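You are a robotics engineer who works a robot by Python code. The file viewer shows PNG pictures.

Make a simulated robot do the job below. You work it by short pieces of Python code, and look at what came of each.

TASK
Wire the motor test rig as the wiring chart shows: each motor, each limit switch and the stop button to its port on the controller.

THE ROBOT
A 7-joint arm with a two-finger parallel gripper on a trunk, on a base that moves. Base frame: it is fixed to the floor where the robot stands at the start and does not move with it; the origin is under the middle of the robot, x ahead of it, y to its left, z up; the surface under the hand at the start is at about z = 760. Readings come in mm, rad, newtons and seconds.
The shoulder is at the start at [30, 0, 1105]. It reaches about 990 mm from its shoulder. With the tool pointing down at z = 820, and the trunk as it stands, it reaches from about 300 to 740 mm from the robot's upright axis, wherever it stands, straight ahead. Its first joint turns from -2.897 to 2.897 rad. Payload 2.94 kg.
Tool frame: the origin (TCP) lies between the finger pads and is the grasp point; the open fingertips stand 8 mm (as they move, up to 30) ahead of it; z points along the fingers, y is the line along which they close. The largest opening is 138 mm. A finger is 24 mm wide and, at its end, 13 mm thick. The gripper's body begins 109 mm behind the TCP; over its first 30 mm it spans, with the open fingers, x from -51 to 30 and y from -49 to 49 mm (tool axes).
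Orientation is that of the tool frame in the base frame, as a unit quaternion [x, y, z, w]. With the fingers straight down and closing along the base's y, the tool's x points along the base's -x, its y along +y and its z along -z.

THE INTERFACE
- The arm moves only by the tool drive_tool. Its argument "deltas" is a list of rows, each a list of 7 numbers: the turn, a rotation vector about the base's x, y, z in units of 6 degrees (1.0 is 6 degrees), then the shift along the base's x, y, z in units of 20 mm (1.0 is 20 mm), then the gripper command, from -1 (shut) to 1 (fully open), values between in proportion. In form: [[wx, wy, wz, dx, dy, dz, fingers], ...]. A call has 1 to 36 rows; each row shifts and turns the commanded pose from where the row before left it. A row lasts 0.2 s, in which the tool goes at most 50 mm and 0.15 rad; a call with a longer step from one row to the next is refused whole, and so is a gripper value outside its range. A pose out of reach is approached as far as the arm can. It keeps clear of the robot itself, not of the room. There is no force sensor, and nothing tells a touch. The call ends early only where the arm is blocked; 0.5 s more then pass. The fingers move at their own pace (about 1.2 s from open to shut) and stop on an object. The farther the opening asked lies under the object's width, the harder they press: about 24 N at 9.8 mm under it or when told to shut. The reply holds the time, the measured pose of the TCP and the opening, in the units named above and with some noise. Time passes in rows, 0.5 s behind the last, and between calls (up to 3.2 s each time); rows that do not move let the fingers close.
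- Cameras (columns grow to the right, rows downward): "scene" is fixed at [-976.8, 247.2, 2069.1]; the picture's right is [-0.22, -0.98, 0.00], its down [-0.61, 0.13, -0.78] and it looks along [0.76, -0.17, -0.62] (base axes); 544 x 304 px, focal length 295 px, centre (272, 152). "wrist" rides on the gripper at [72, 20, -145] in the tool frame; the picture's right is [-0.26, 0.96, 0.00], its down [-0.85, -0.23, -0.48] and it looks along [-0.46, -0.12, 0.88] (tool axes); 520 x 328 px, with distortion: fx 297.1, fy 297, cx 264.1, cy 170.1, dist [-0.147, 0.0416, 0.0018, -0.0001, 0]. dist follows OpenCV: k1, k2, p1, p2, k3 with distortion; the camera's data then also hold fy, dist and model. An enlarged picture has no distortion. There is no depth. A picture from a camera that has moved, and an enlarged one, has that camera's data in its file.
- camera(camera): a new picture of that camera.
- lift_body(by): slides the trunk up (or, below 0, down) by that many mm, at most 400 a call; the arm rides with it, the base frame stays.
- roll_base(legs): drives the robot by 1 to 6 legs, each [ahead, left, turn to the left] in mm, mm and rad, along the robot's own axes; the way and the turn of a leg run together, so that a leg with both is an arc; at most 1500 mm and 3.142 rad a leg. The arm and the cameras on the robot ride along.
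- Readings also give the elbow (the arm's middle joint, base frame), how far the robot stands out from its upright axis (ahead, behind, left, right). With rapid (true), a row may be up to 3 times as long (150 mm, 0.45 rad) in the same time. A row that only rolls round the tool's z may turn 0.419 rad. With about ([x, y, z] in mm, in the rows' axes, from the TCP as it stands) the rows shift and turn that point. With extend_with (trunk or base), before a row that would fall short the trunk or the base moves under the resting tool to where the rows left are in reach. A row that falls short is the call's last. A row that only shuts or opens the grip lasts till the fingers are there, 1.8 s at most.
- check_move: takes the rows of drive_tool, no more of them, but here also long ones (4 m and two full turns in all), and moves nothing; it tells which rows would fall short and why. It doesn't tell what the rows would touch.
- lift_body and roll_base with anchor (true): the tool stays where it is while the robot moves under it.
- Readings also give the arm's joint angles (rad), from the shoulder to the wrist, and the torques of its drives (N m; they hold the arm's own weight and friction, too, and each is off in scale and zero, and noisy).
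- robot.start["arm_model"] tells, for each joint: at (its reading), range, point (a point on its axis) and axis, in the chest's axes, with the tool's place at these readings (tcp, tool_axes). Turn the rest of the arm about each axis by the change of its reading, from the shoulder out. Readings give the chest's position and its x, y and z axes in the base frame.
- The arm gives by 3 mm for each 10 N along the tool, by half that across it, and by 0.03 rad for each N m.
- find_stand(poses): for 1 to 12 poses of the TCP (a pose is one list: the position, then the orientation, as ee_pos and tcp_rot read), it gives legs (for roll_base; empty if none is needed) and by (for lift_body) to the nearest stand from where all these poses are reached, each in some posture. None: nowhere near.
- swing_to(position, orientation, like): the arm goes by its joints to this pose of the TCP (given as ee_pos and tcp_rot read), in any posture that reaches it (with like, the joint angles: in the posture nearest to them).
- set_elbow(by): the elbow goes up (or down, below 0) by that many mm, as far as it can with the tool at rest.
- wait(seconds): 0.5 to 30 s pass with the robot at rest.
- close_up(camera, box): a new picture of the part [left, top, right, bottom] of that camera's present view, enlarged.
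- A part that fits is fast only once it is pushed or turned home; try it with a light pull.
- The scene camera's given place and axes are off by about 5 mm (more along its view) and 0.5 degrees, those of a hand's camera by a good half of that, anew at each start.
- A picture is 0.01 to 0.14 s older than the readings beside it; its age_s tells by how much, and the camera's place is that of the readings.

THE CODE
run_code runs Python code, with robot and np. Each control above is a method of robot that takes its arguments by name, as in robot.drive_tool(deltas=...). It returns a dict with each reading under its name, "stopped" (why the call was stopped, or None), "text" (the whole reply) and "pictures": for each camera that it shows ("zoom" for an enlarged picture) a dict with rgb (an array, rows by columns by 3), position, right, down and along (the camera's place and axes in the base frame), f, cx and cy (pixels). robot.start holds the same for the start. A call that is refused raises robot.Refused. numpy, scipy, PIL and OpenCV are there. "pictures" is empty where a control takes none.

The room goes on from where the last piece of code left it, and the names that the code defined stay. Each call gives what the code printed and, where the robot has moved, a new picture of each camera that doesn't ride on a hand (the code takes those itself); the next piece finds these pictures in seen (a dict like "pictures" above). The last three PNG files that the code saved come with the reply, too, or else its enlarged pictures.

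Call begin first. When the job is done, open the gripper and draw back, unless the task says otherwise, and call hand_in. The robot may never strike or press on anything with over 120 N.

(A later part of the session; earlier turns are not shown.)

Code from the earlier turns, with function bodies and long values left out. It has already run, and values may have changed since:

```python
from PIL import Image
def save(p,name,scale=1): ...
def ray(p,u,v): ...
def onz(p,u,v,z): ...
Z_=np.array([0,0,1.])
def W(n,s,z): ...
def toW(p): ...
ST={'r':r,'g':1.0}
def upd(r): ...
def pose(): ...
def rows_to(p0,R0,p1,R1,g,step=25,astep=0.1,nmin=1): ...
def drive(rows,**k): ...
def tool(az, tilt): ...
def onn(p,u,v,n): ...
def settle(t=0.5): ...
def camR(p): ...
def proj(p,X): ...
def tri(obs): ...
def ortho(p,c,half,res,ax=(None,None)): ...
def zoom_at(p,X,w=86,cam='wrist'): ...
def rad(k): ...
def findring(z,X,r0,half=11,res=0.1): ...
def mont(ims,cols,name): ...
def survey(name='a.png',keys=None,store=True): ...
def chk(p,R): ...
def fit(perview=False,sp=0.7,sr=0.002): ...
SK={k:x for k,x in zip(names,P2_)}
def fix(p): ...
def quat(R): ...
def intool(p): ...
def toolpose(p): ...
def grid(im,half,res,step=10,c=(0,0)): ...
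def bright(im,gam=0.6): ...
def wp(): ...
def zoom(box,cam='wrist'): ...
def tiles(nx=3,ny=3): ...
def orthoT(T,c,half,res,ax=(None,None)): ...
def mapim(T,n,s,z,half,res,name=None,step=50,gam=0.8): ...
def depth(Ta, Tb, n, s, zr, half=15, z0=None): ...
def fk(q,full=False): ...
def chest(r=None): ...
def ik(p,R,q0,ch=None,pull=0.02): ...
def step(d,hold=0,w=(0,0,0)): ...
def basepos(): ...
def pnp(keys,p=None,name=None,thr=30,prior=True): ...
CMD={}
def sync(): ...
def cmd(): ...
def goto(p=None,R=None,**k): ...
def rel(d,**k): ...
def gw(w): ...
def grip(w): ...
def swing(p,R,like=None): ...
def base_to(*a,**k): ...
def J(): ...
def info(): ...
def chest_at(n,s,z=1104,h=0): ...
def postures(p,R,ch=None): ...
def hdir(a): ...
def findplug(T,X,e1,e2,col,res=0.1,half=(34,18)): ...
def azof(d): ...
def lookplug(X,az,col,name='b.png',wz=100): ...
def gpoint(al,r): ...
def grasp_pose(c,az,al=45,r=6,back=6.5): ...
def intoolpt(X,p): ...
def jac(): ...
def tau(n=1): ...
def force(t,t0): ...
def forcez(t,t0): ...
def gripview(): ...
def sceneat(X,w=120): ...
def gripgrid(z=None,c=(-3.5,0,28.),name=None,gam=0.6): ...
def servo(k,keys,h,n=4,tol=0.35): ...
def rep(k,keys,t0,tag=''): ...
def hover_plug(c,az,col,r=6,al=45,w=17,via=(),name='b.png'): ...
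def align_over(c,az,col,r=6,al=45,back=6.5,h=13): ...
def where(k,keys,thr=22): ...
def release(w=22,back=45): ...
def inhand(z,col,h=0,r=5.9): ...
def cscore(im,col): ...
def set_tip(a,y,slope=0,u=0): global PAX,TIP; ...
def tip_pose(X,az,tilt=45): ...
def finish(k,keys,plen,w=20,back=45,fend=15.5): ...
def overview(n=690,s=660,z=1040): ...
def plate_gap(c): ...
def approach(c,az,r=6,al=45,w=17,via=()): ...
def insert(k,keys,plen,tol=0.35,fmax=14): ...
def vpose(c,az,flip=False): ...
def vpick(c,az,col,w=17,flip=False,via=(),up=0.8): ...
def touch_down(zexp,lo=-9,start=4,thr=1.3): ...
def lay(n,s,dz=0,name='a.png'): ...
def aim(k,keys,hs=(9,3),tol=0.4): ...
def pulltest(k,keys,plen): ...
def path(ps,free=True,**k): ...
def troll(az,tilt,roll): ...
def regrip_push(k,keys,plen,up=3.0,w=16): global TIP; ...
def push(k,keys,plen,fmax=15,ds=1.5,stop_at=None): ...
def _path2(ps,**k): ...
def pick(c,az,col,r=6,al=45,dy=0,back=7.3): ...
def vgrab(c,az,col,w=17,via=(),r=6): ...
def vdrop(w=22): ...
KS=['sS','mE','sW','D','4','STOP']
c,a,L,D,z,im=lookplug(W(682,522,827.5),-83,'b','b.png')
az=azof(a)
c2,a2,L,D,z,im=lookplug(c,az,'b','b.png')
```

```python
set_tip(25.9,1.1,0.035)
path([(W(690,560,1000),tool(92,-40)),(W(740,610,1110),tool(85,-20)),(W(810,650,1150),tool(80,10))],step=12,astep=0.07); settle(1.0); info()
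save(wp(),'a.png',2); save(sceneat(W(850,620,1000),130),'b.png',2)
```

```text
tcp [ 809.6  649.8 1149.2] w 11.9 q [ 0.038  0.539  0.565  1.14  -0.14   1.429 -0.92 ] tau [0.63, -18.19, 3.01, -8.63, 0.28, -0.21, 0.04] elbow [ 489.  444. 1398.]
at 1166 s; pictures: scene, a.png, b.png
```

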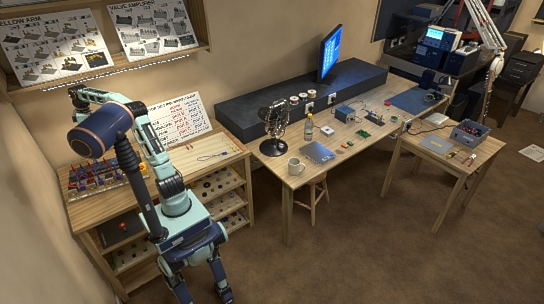

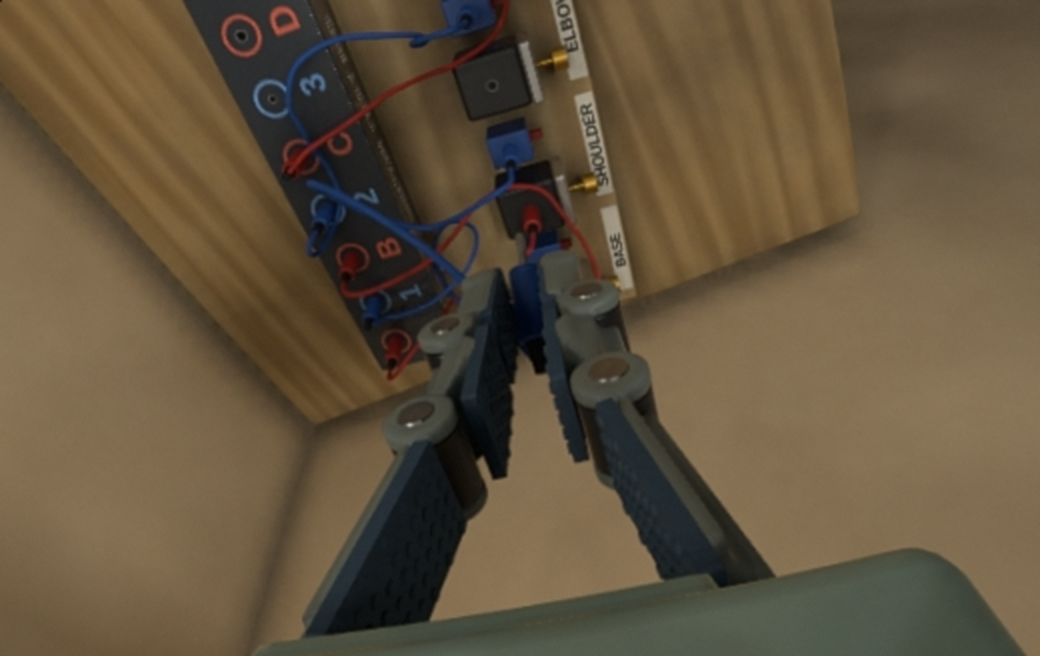

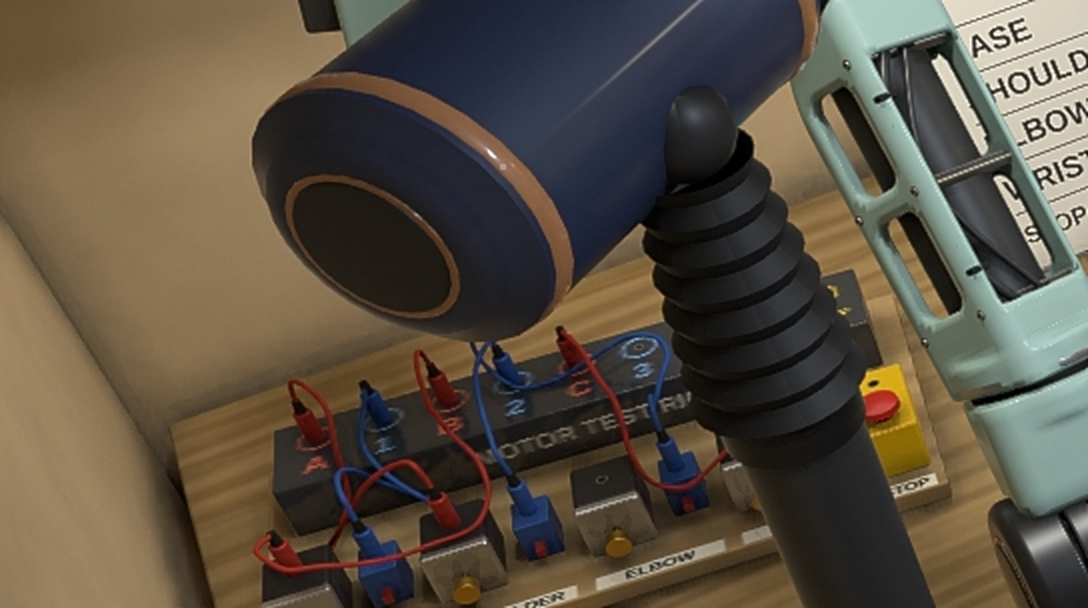

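```python
path([(W(860,650,1110),tool(78,35)),(W(930,620,1040),tool(76,45)),tip_pose(SK['3']+Z_*70,76)],step=10,astep=0.06); settle(1.0); info()
p=wp(); save(p,'a.png',2); save(sceneat(W(920,600,930),70),'b.png',2); gripgrid(name='c.png')
```

```text
tcp [948.9 561.9 997.1] w 11.9 q [ 0.485  0.958  0.721  1.189  0.23   0.948 -1.515] tau [0.8, -21.9, 6.08, -7.29, 1.01, -0.2, 0.04] elbow [ 564.  311. 1292.]
at 1173 s; pictures: scene, a.png, b.png, c.png
```

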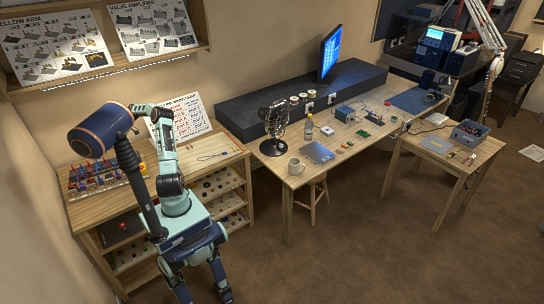

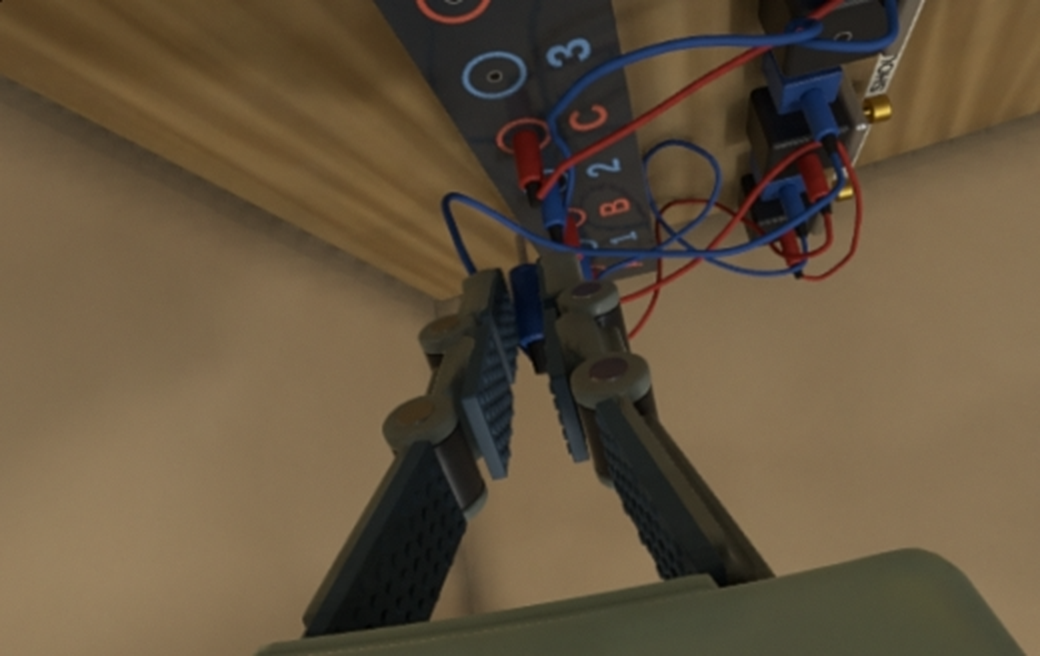

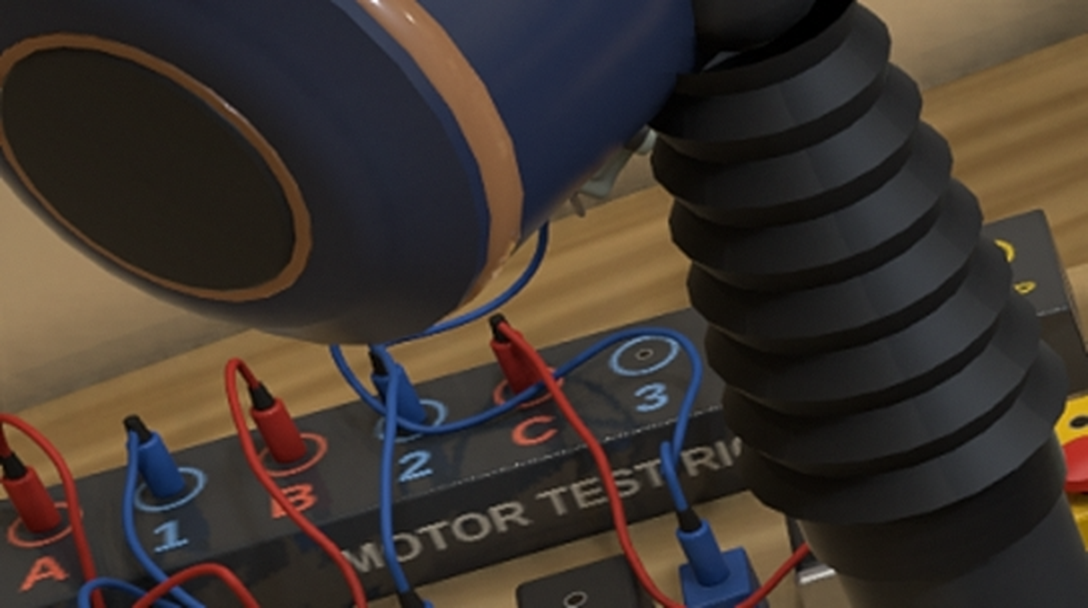

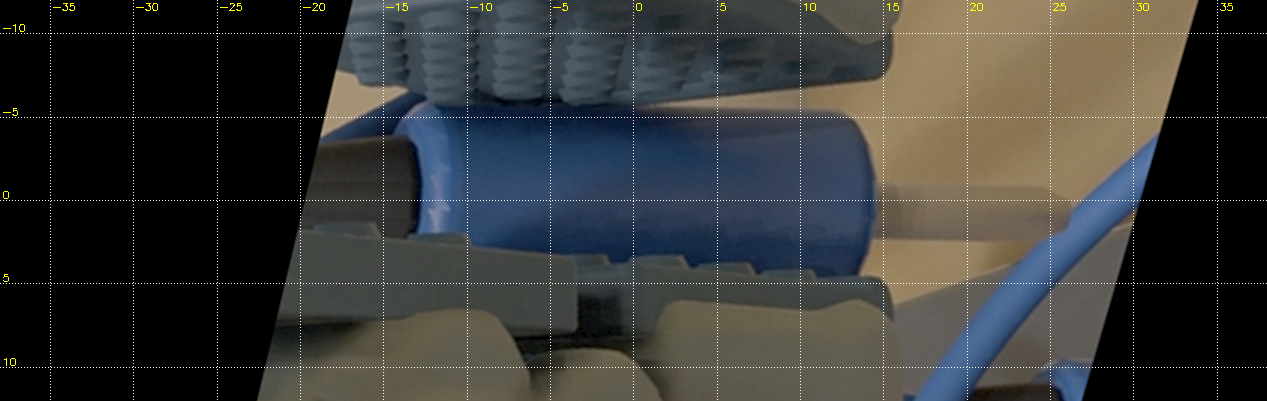

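```python
set_tip(25.95,0.8,0.02)
goto(*tip_pose(SK['3']+Z_*25,76),step=7); settle(1.0); info()
p=wp(); save(p,'a.png',2); save(sceneat(W(940,600,920),50),'b.png',2); print(pnp(['3','D','4','mE','STOP'],name='c.png',thr=22)[2])
```

```text
tcp [950.6 563.5 949.5] w 11.9 q [ 0.482  1.031  0.714  1.203  0.223  0.89  -1.56 ] tau [0.52, -22.33, 6.35, -7.27, 1.0, -0.1, 0.06] elbow [ 577.  308. 1265.]
{'3': 0.05, 'D': 0.04, 'mE': 0.01}
at 1176 s; pictures: scene, a.png, b.png, c.png
```

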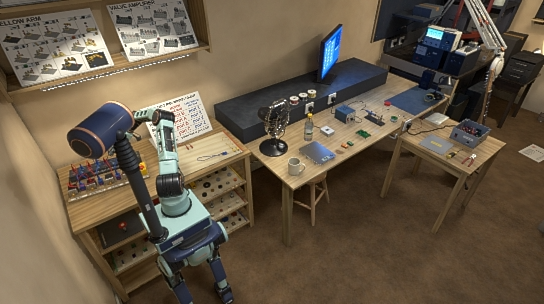

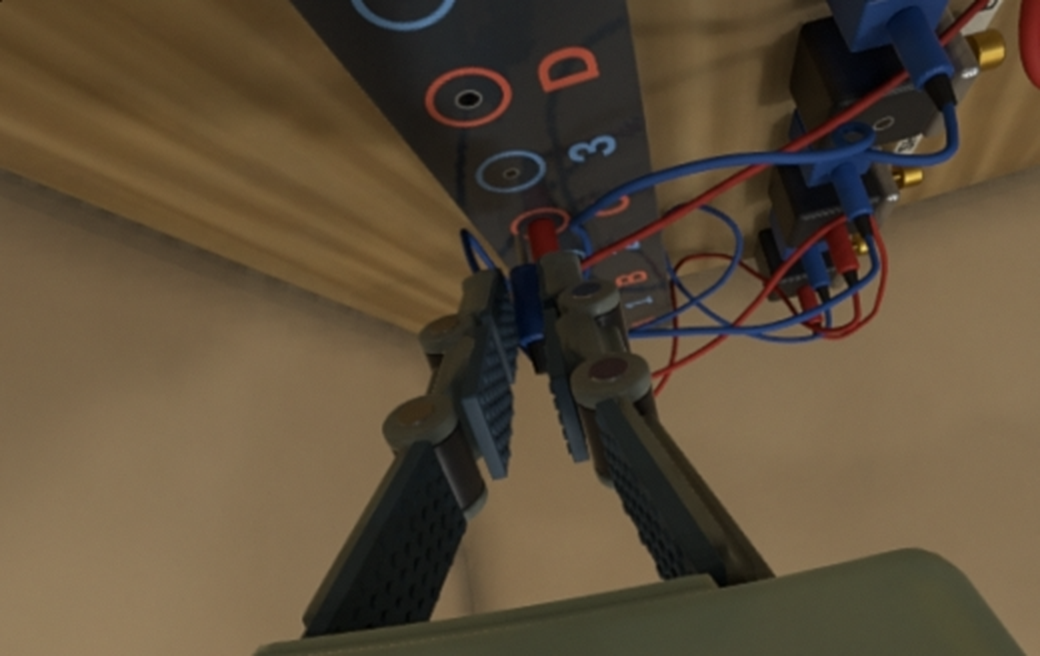

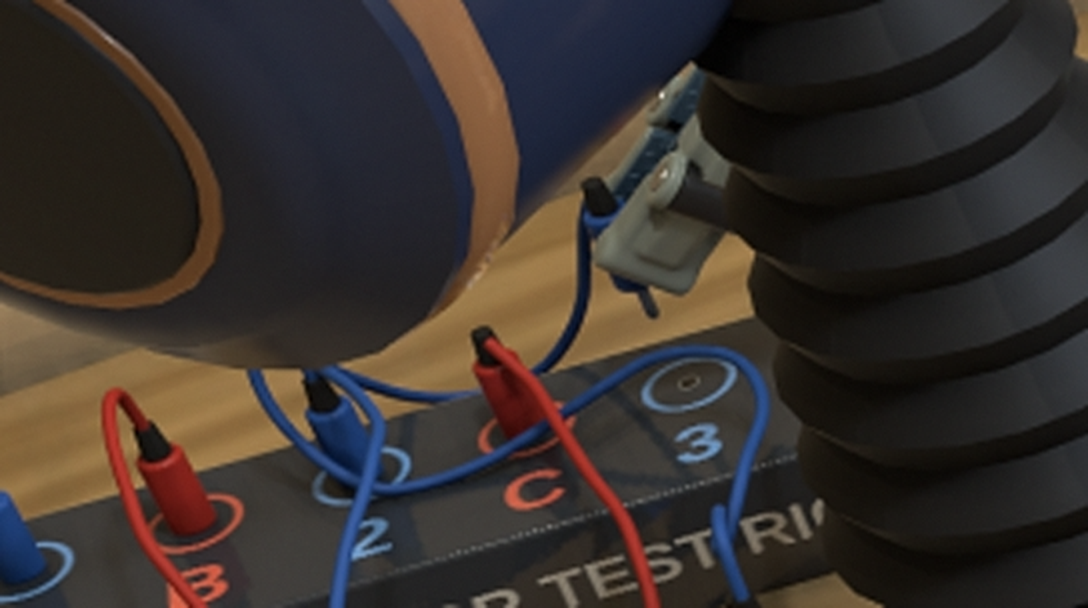

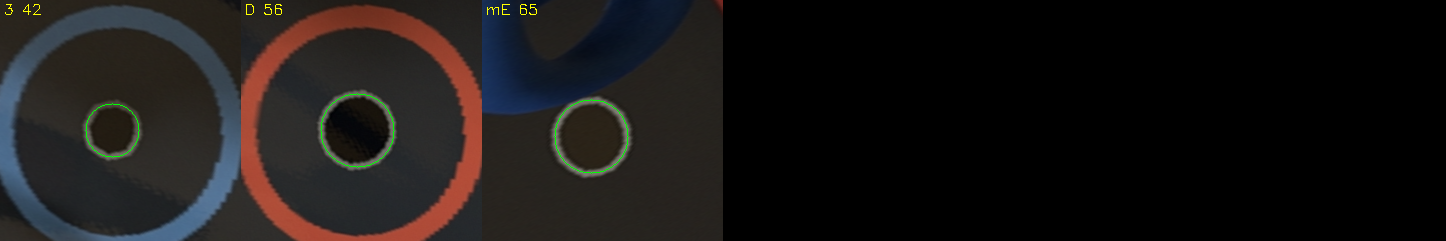

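```python
KS=['3','D','4','mE']
ok=insert('3',KS,14); save(sceneat(W(940,600,920),50),'c.png',2)
```

```text
start [ 1.39  0.57 24.01] {'3': 0.05, 'D': 0.04, 'mE': 0.01}
  h 9 [-0.07 -0.12 11.72] 4 True 0.08
  h 9 [0.03 1.05 9.31] 4 True 0.05
  h 3 [ 0.21 -1.13  3.14] 4 True 0.05
  h 3 [-0.03 -0.66  3.01] 4 True 0.1
  h 3 [-0.29 -0.54  3.29] 4 True 0.04
  h 3 [ 0.09 -0.12  3.37] 4 True 0.08
(0.2 0.4 2.2|-0N 3) (0.2 0.4 2.1|-0N 3) (1.1 -0.1 1.0|-1N 3) (0.3 0.3 -0.0|-1N 3) (-0.8 0.1 -1.1|-0N 3) (-0.3 -0.3 -2.3|1N 3) (-0.5 -0.3 -3.5|3N 3) (-0.4 0.1 -3.9|4N 3) (-0.4 -0.0 -4.9|5N 3) (-0.5 -0.3 -7.1|4N 3) (-0.4 -0.1 -7.8|5N 3) (-0.4 -0.2 -7.9|6N 3) (-0.4 -0.1 -8.6|8N 3) (-0.4 -0.1 -9.0|9N 3) (-0.4 0.3 -9.4|10N 3) (-0.4 -0.1 -12.1|10N 3) (-0.4 -0.3 -13.5|10N 3) (-0.3 -0.0 -13.8|12N 3) (-0.3 -0.1 -13.9|13N 3)
True
at 1187 s; pictures: scene, a.png, b.png, c.png
```

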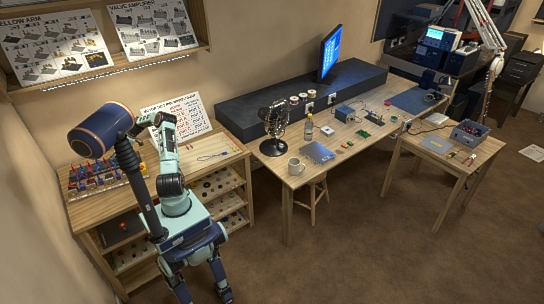

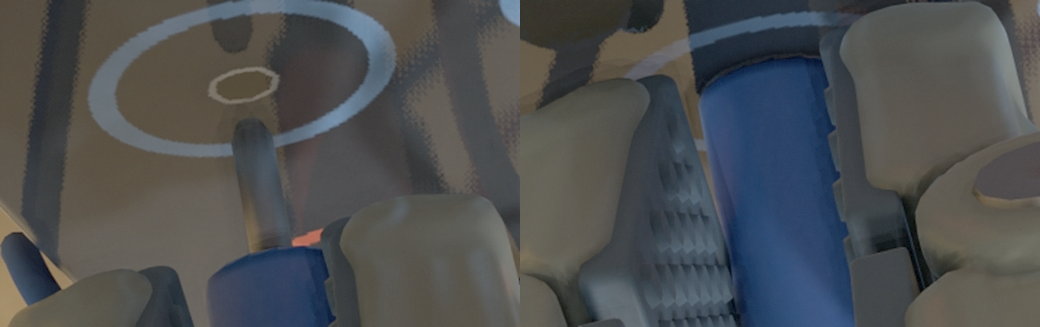

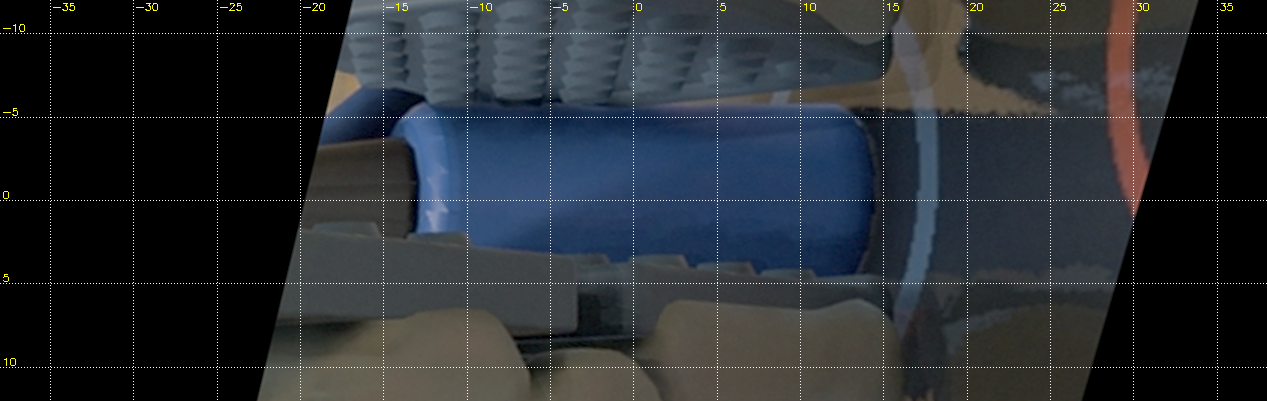

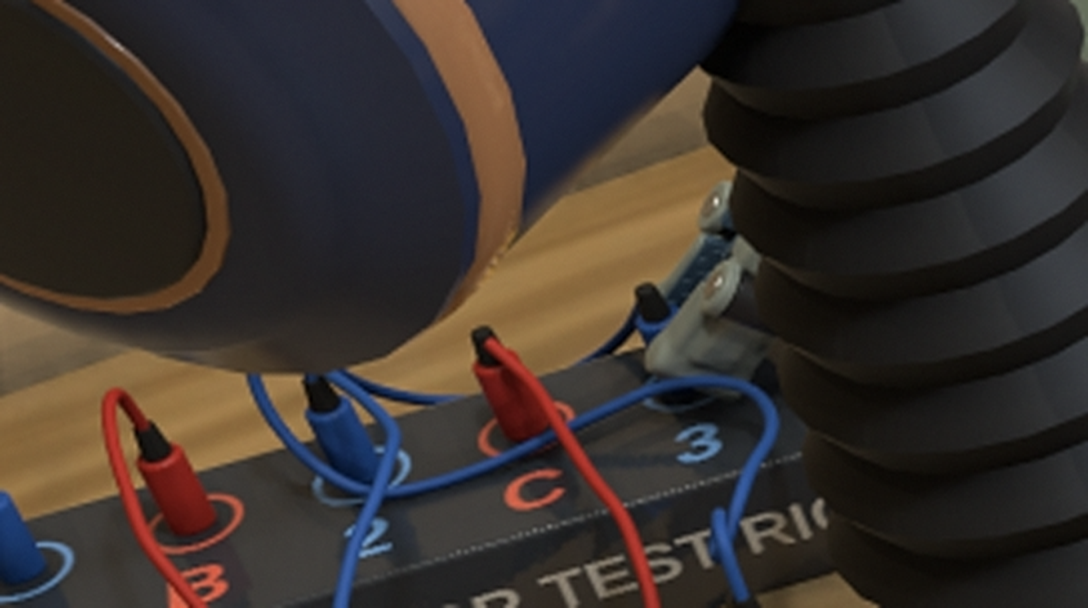

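```python
im=finish('3',KS,14,w=18,fend=14.5); Image.fromarray(im).save('a.png'); info()
save(sceneat(W(940,600,920),50),'b.png',2)
```

```text
cmd -24.2 [ -0.36   0.1  -13.93] F [-0.6 -1.6 17.6] Fz 16.4
 pull -2.0 N: depth -13.93 -> -13.89
 rest 3.3
tcp [939.  532.  941.6] w 18.0 q [ 0.552  1.031  0.724  1.246  0.222  0.897 -1.607] tau [0.63, -21.59, 6.34, -6.76, 0.96, -0.04, 0.05] elbow [ 570.  287. 1266.]
at 1194 s; pictures: scene, a.png, b.png
```

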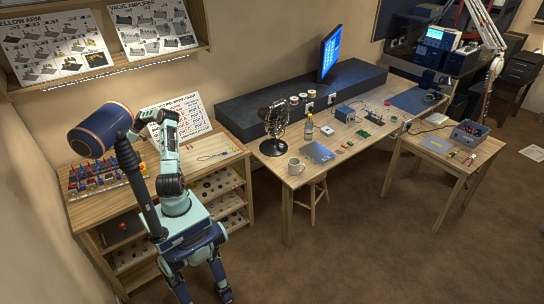

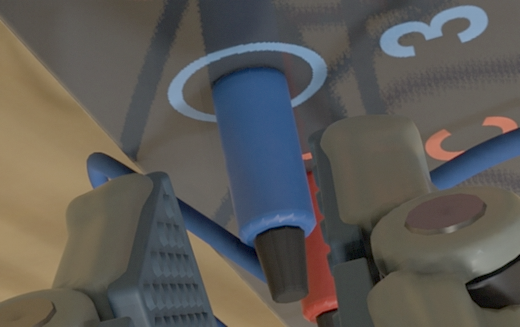

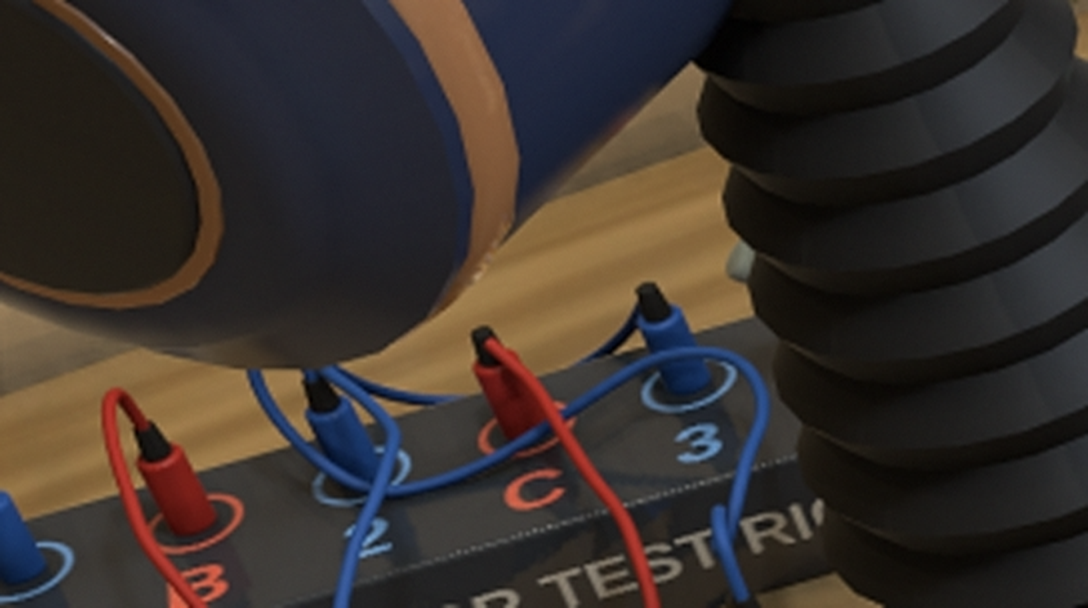

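```python
path([(W(925,535,1010),tool(72,40)),(W(860,570,1070),tool(55,25)),(W(760,580,1070),tool(20,5))],step=15,astep=0.08)
goto(W(730,580,1050),tool(0,-5),g=gw(138)); settle(); T=tiles(2,2); mapim(T,870,620,880,(260,160),0.4,'c.png'); info(); save(wp(),'a.png',2)
```

```text
tcp [ 730.7  579.2 1051.7] w 137.7 q [-0.08   0.382  0.262  1.597 -0.068  1.257  0.374] tau [1.0, -16.55, 1.4, -8.42, 0.08, 0.1, 0.01] elbow [ 441.  457. 1427.]
at 1201 s; pictures: scene, c.png, a.png
```

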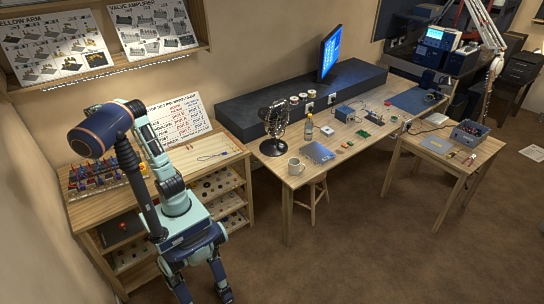

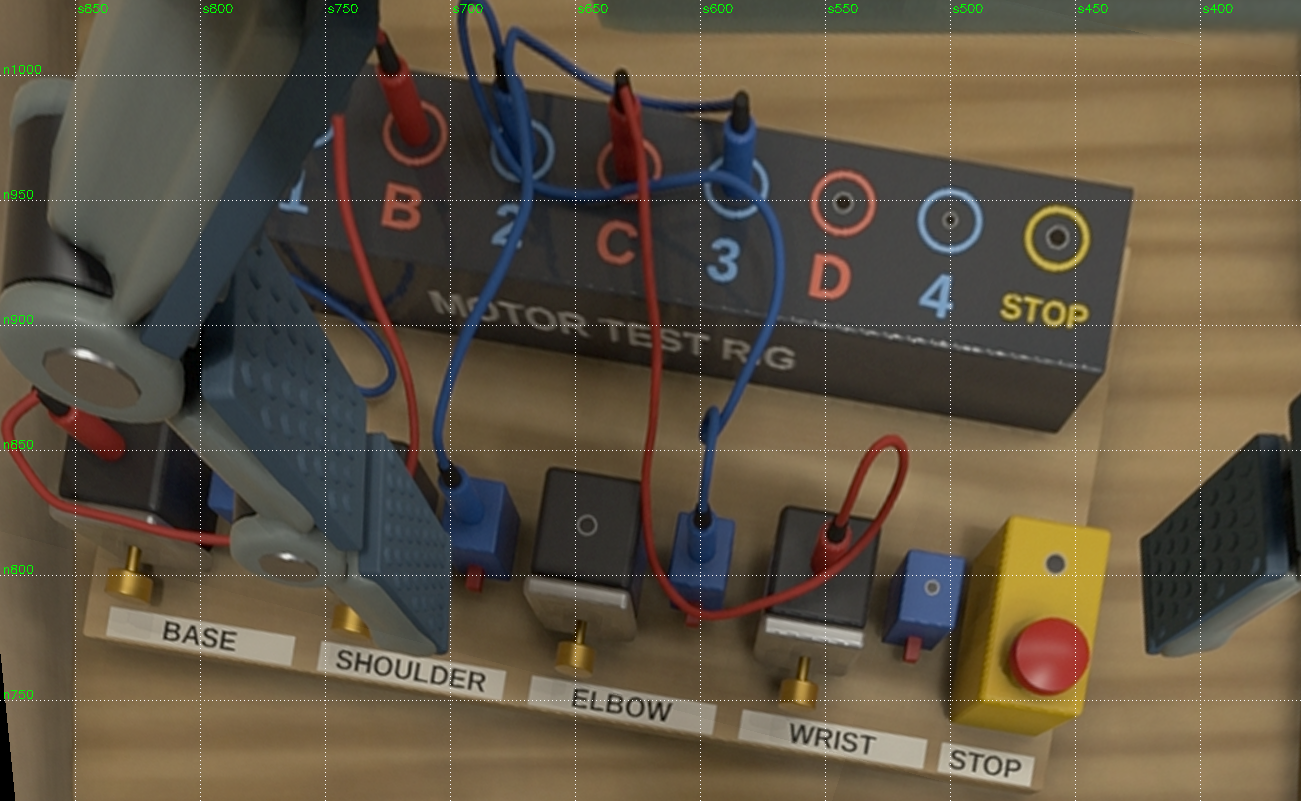

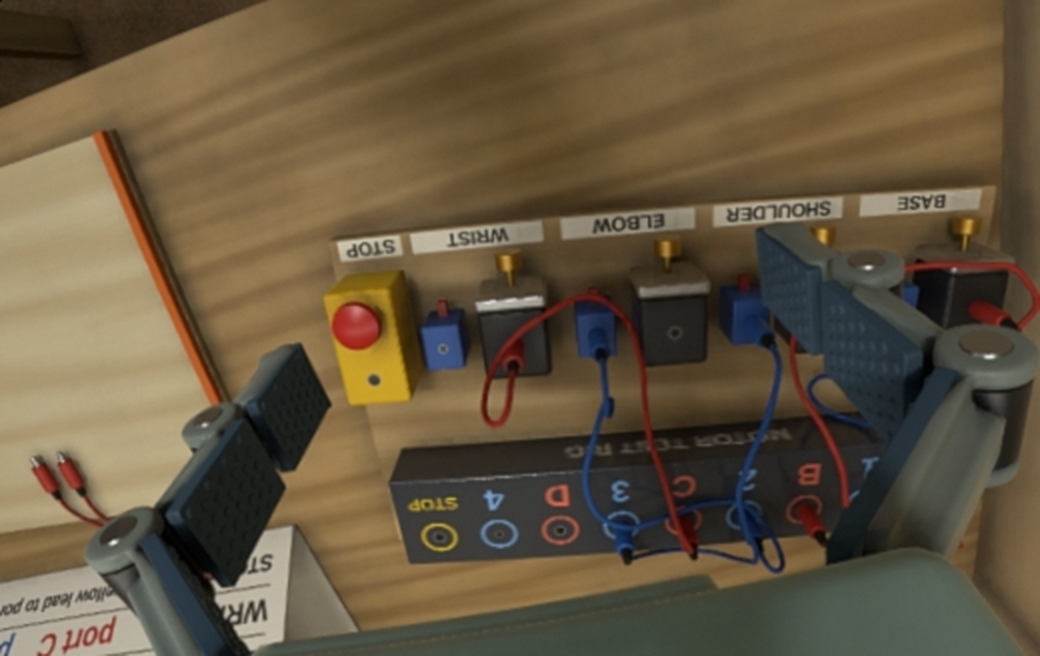

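```python
goto(W(660,520,1090),tool(0,-5)); base_to(245,200); info()
goto(W(690,100,1060),tool(0,-5),g=gw(138)); settle(); T=tiles(3,3); mapim(T,760,60,833,(260,200),0.42,'c.png'); save(wp(),'a.png',2); info()
```

```text
base [244.458 203.19    0.023]
tcp [ 656.1  295.6 1090.3] w 137.7 q [ 0.019  0.122  0.234  1.824 -0.007  1.283  0.236] tau [0.65, -11.94, 0.69, -8.38, 0.02, 0.17, 0.05] elbow [ 350.  215. 1456.]
tcp [ 690.9  102.2 1058.5] w 137.7 q [ 0.29   0.243  0.04   1.758 -0.03   1.225 -0.218] tau [0.75, -14.03, 0.48, -8.33, 0.01, 0.17, 0.05] elbow [ 393.  175. 1445.]
at 1209 s; pictures: scene, c.png, a.png
```

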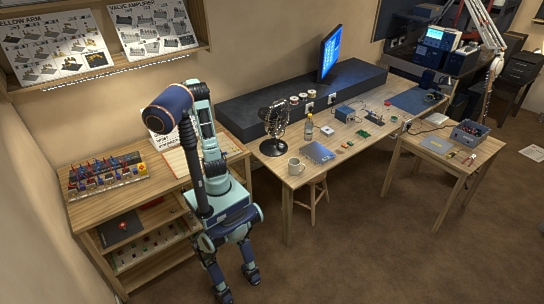

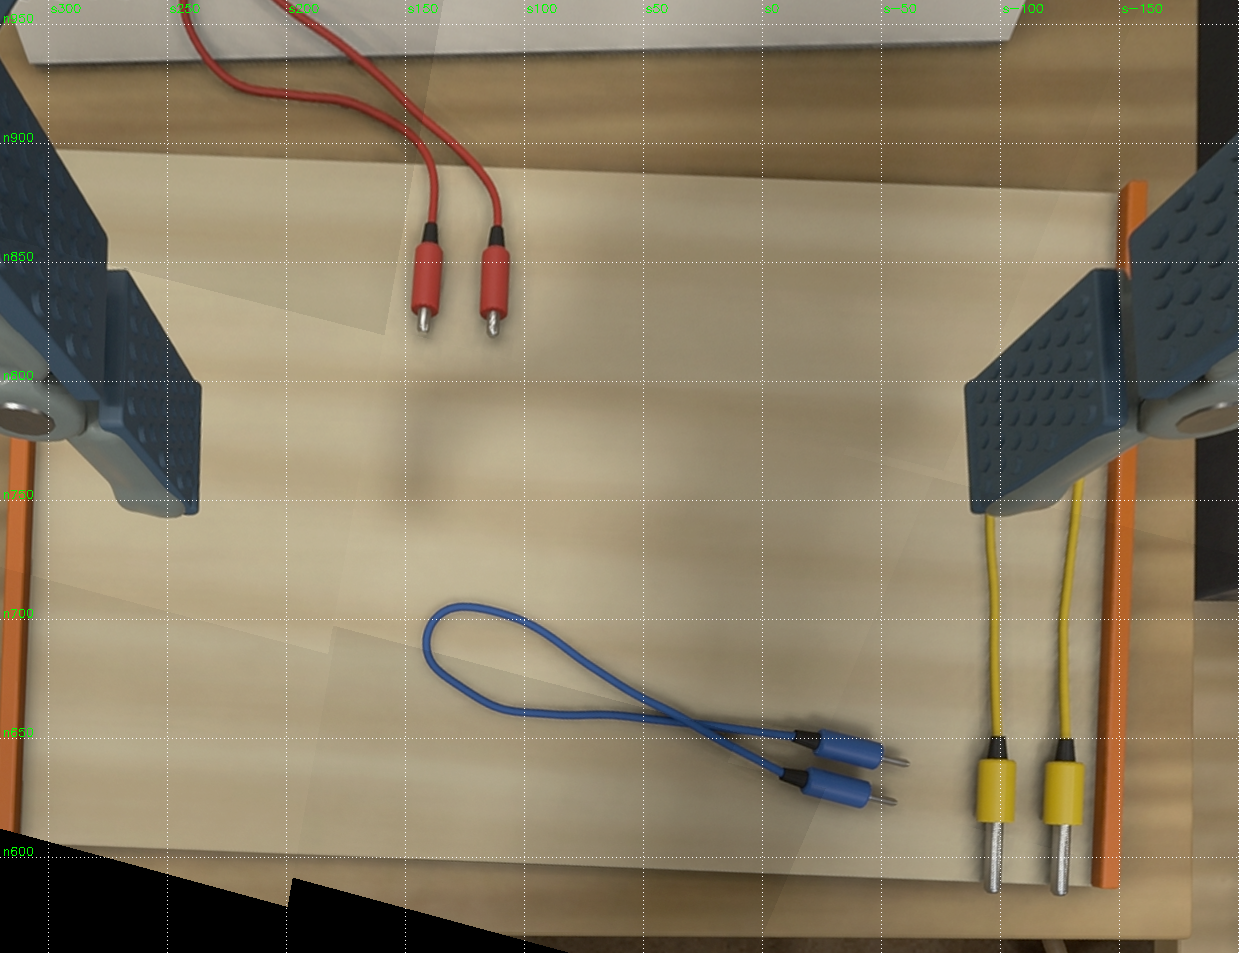

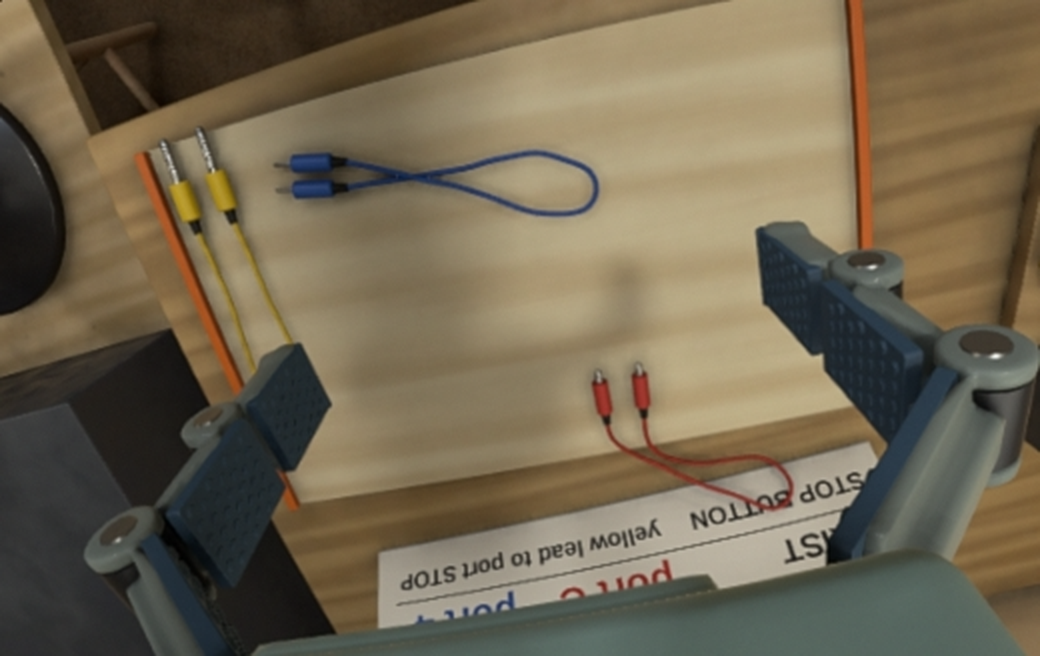

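```python
c,a,L,D,z,im=lookplug(W(841,112,835.5),178,'r','b.png'); az=azof(a)
w=vgrab(c,az,'r',via=[(W(790,110,1000),tool(0,0))]); info(); save(wp(),'c.png',2)
```

```text
plug [841.4 112.3 835.5] az 177.6 L 28.7 D 11.50
plug [840.1 111.6 835.5] az 177.6 L 28.1 D 11.60
 in tool [-0.2 -0.1 37.3]
 touch at -1.4 [-0.0, -0.1, -0.3, 0.1, 0.1, -0.5, -0.4, 0.3, 2.3]
width 11.9
tcp [842.7 107.6 883.4] w 11.9 q [ 0.213  0.775  0.035  1.435 -0.031  0.935 -0.105] tau [0.55, -21.46, 0.93, -7.8, -0.03, -0.01, 0.04] elbow [ 545.  156. 1336.]
at 1225 s; pictures: scene, b.png, a.png, c.png
```

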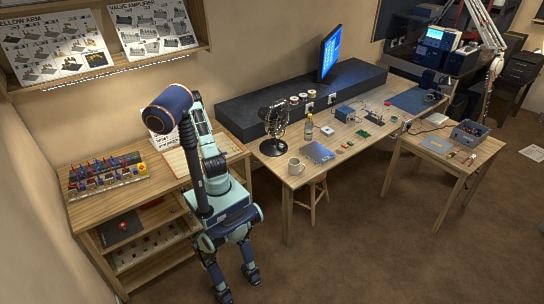

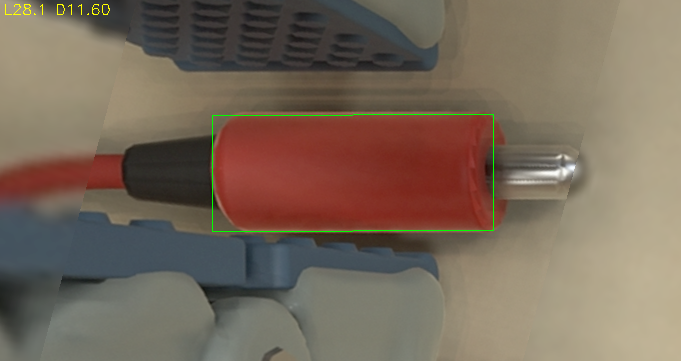

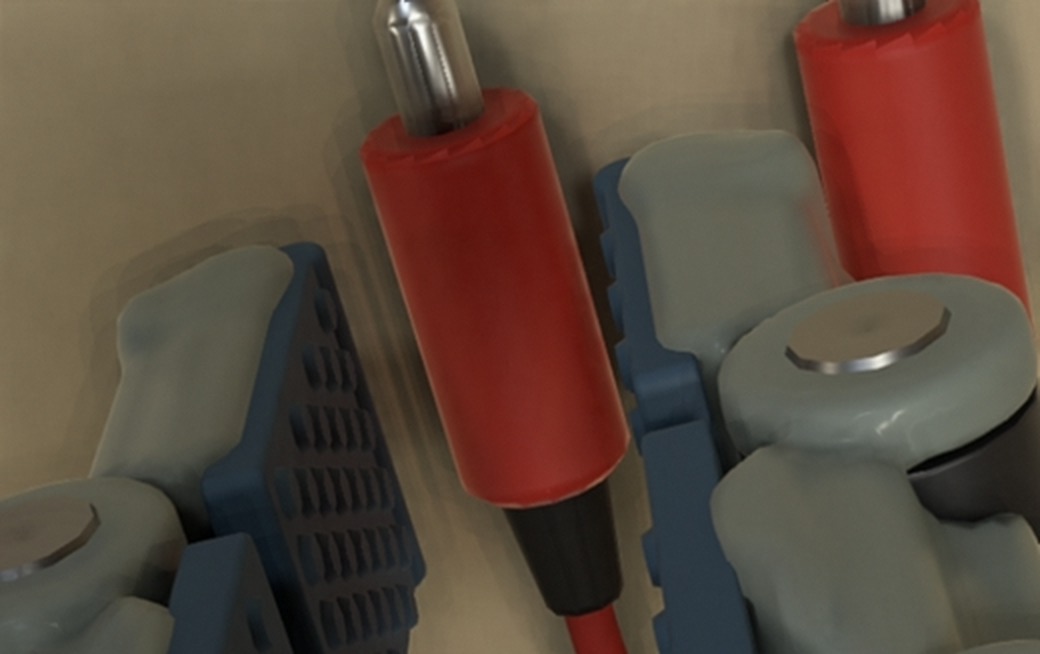

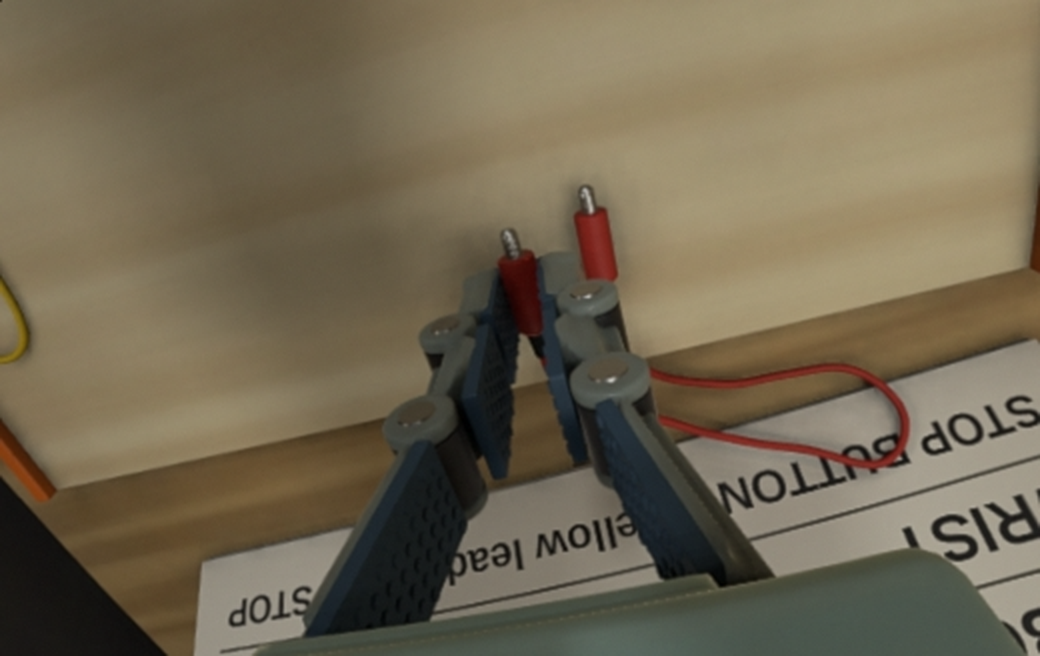

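```python
z0=CMD['p'][2]
path([(W(810,85,z0+5),tool(20,0)),(W(775,40,z0+5),tool(50,0)),(W(755,-10,z0+5),tool(72,0)),(W(752,-25,z0-10),tool(76,0))],step=8,astep=0.07); settle(1.0)
save(wp(),'a.png',2); save(sceneat(W(800,80,840),90),'b.png',2); info()
```

```text
tcp [752.5 -25.1 872.3] w 11.9 q [ 0.716  0.707  0.337  1.651 -0.293  0.826 -1.56 ] tau [0.96, -19.37, 2.25, -7.01, 0.0, -0.02, 0.03] elbow [ 479.   51. 1356.]
at 1232 s; pictures: scene, a.png, b.png
```

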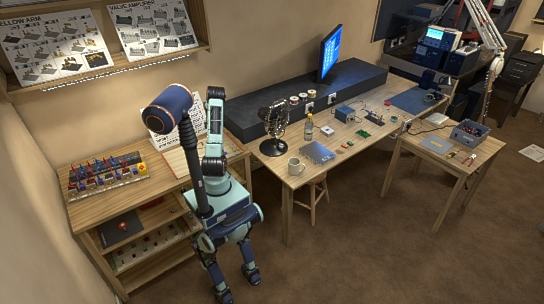

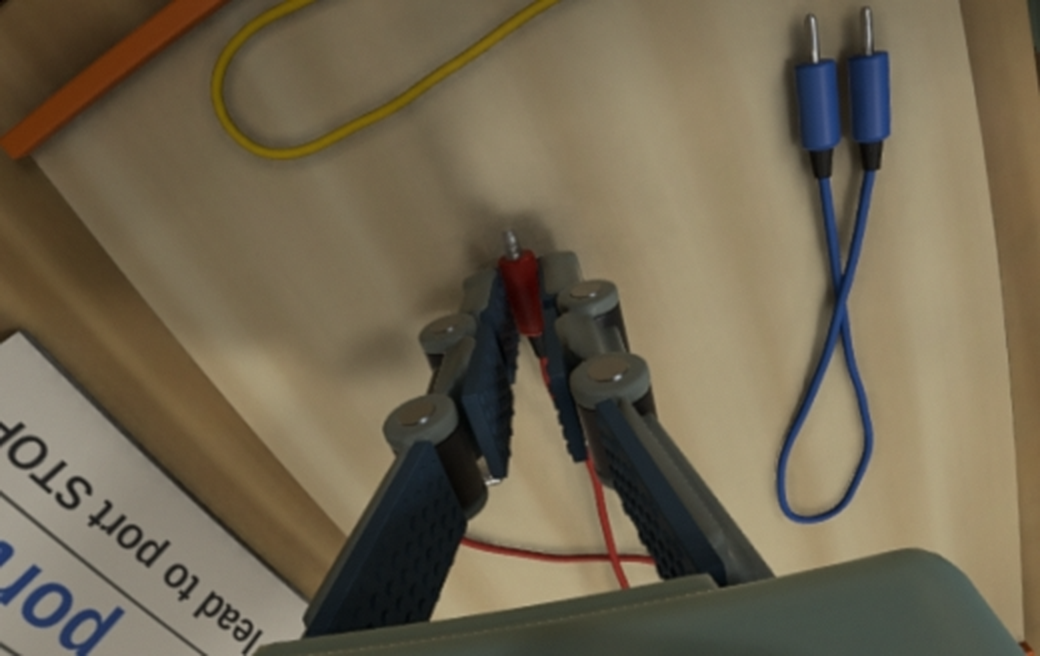

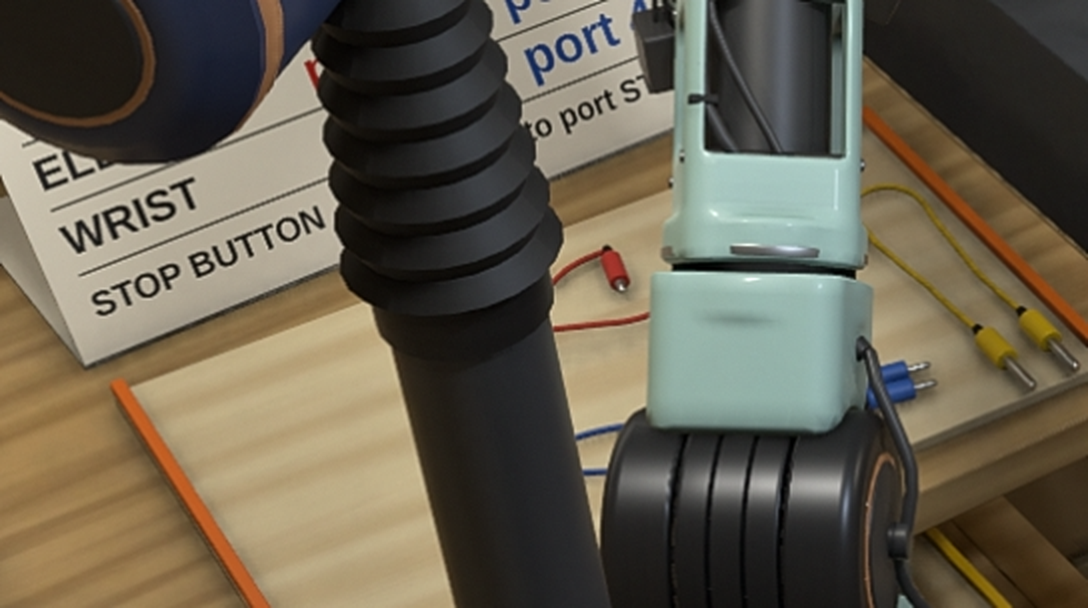

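```python
vdrop(22); settle(1.5)
goto(W(720,30,1040),tool(20,-5),g=gw(138)); settle(); T=tiles(2,2); mapim(T,770,60,833,(260,200),0.42,'c.png'); info()
```

```text
touch at -1.7 [-0.6, -0.4, -0.1, 0.1, 0.4, 0.0, 0.4, 0.9, 1.9]
tcp [ 721.1   28.2 1039.8] w 137.9 q [ 0.499  0.382  0.169  1.62  -0.127  1.213 -0.62 ] tau [0.64, -15.91, 0.99, -8.39, -0.06, 0.1, 0.02] elbow [ 424.  134. 1424.]
at 1246 s; pictures: scene, c.png
```

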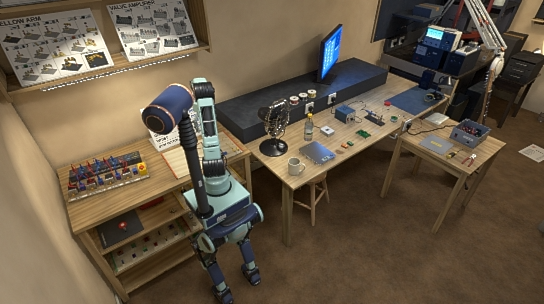

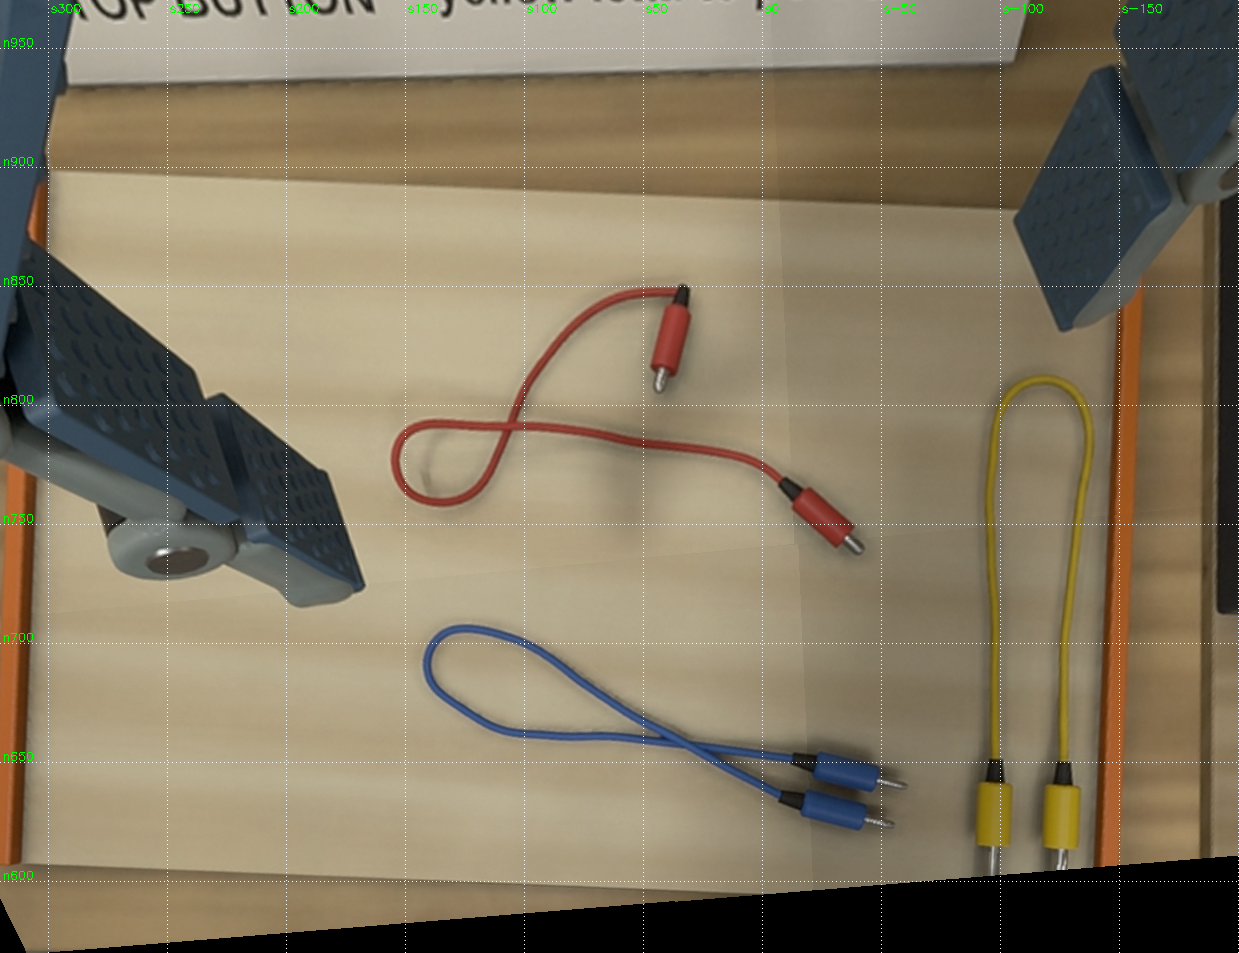

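```python
c,a,L,D,z,im=lookplug(W(752,-25,835.5),-133,'r','b.png'); az=azof(a)
am=robot.start['arm_model']; print(am)
```

```text
plug [752.5 -24.7 835.5] az -131.2 L 26.9 D 12.02
{'at': [-0.15621, 0.07348, -0.24417, 1.82247, 0.01885, 1.24774, -0.09338], 'range': [[-2.86234, 2.86234], [-1.46608, 2.05949], [-2.56563, 2.56563], [0.03491, 2.56563], [-2.86234, 2.86234], [-2.00713, 2.00713], [-3.00197, 3.00197]], 'point': [[30.0, 0.0, -140.0], [30.0, 0.0, 0.0], [37.9, 1.2, 107.7], [90.1, 1.1, 356.6], [206.7, -9.2, 353.5], [431.4, -30.2, 277.9], [431.5, -30.2, 207.9]], 'axis': [[0.0, 0.0, -1.0], [-0.1555, 0.9878, 0.0], [0.0726, 0.0114, 0.9973], [0.0873, 0.996, -0.0178], [0.9441, -0.0884, -0.3174], [0.0933, 0.9956, 0.0002], [0.0001, 0.0001, -1.0]], 'slides': [False, False, False, False, False, False, False], 'tcp': [431.5, -30.2, 5.9], 'tool_axes': [[-1.0, 0.0001, -0.0001], [0.0001, 1.0, 0.0001], [0.0001, 0.0001, -1.0]]}
at 1246 s; pictures: b.png
```

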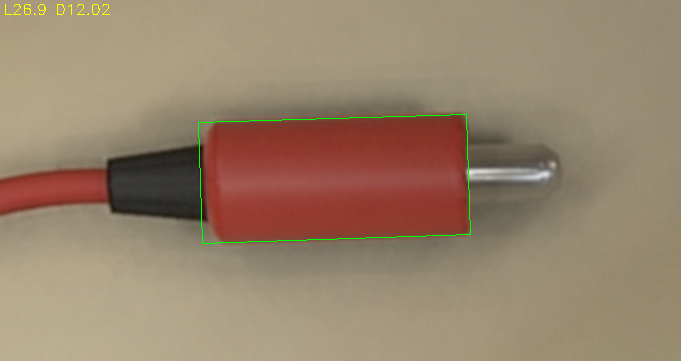

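```python
def armpts(p,R):
    q,e=ik(p,R,ST['r']['joint_angles'] if 'joint_angles' in ST['r'] else ST['r']['joint angles']); cc,Rc=chest(); _,_,pts,_=fk(q,True)
    print('q',q.round(2),'err %.1f'%e,[toW(cc+Rc@x).round(0).tolist() for x in pts[3:]])
print([k for k in ST['r']])
```

```text
['stopped', 'text', 't', 'ee_pos', 'tcp_rot', 'gripper_width', 'joint angles', 'joint torques', 'elbow', 'trunk travel left (down, up)', 'robot x, y, heading', 'stands out', 'chest position', 'chest axes', 'pictures']
at 1246 s; pictures: none, as the robot has not moved
```

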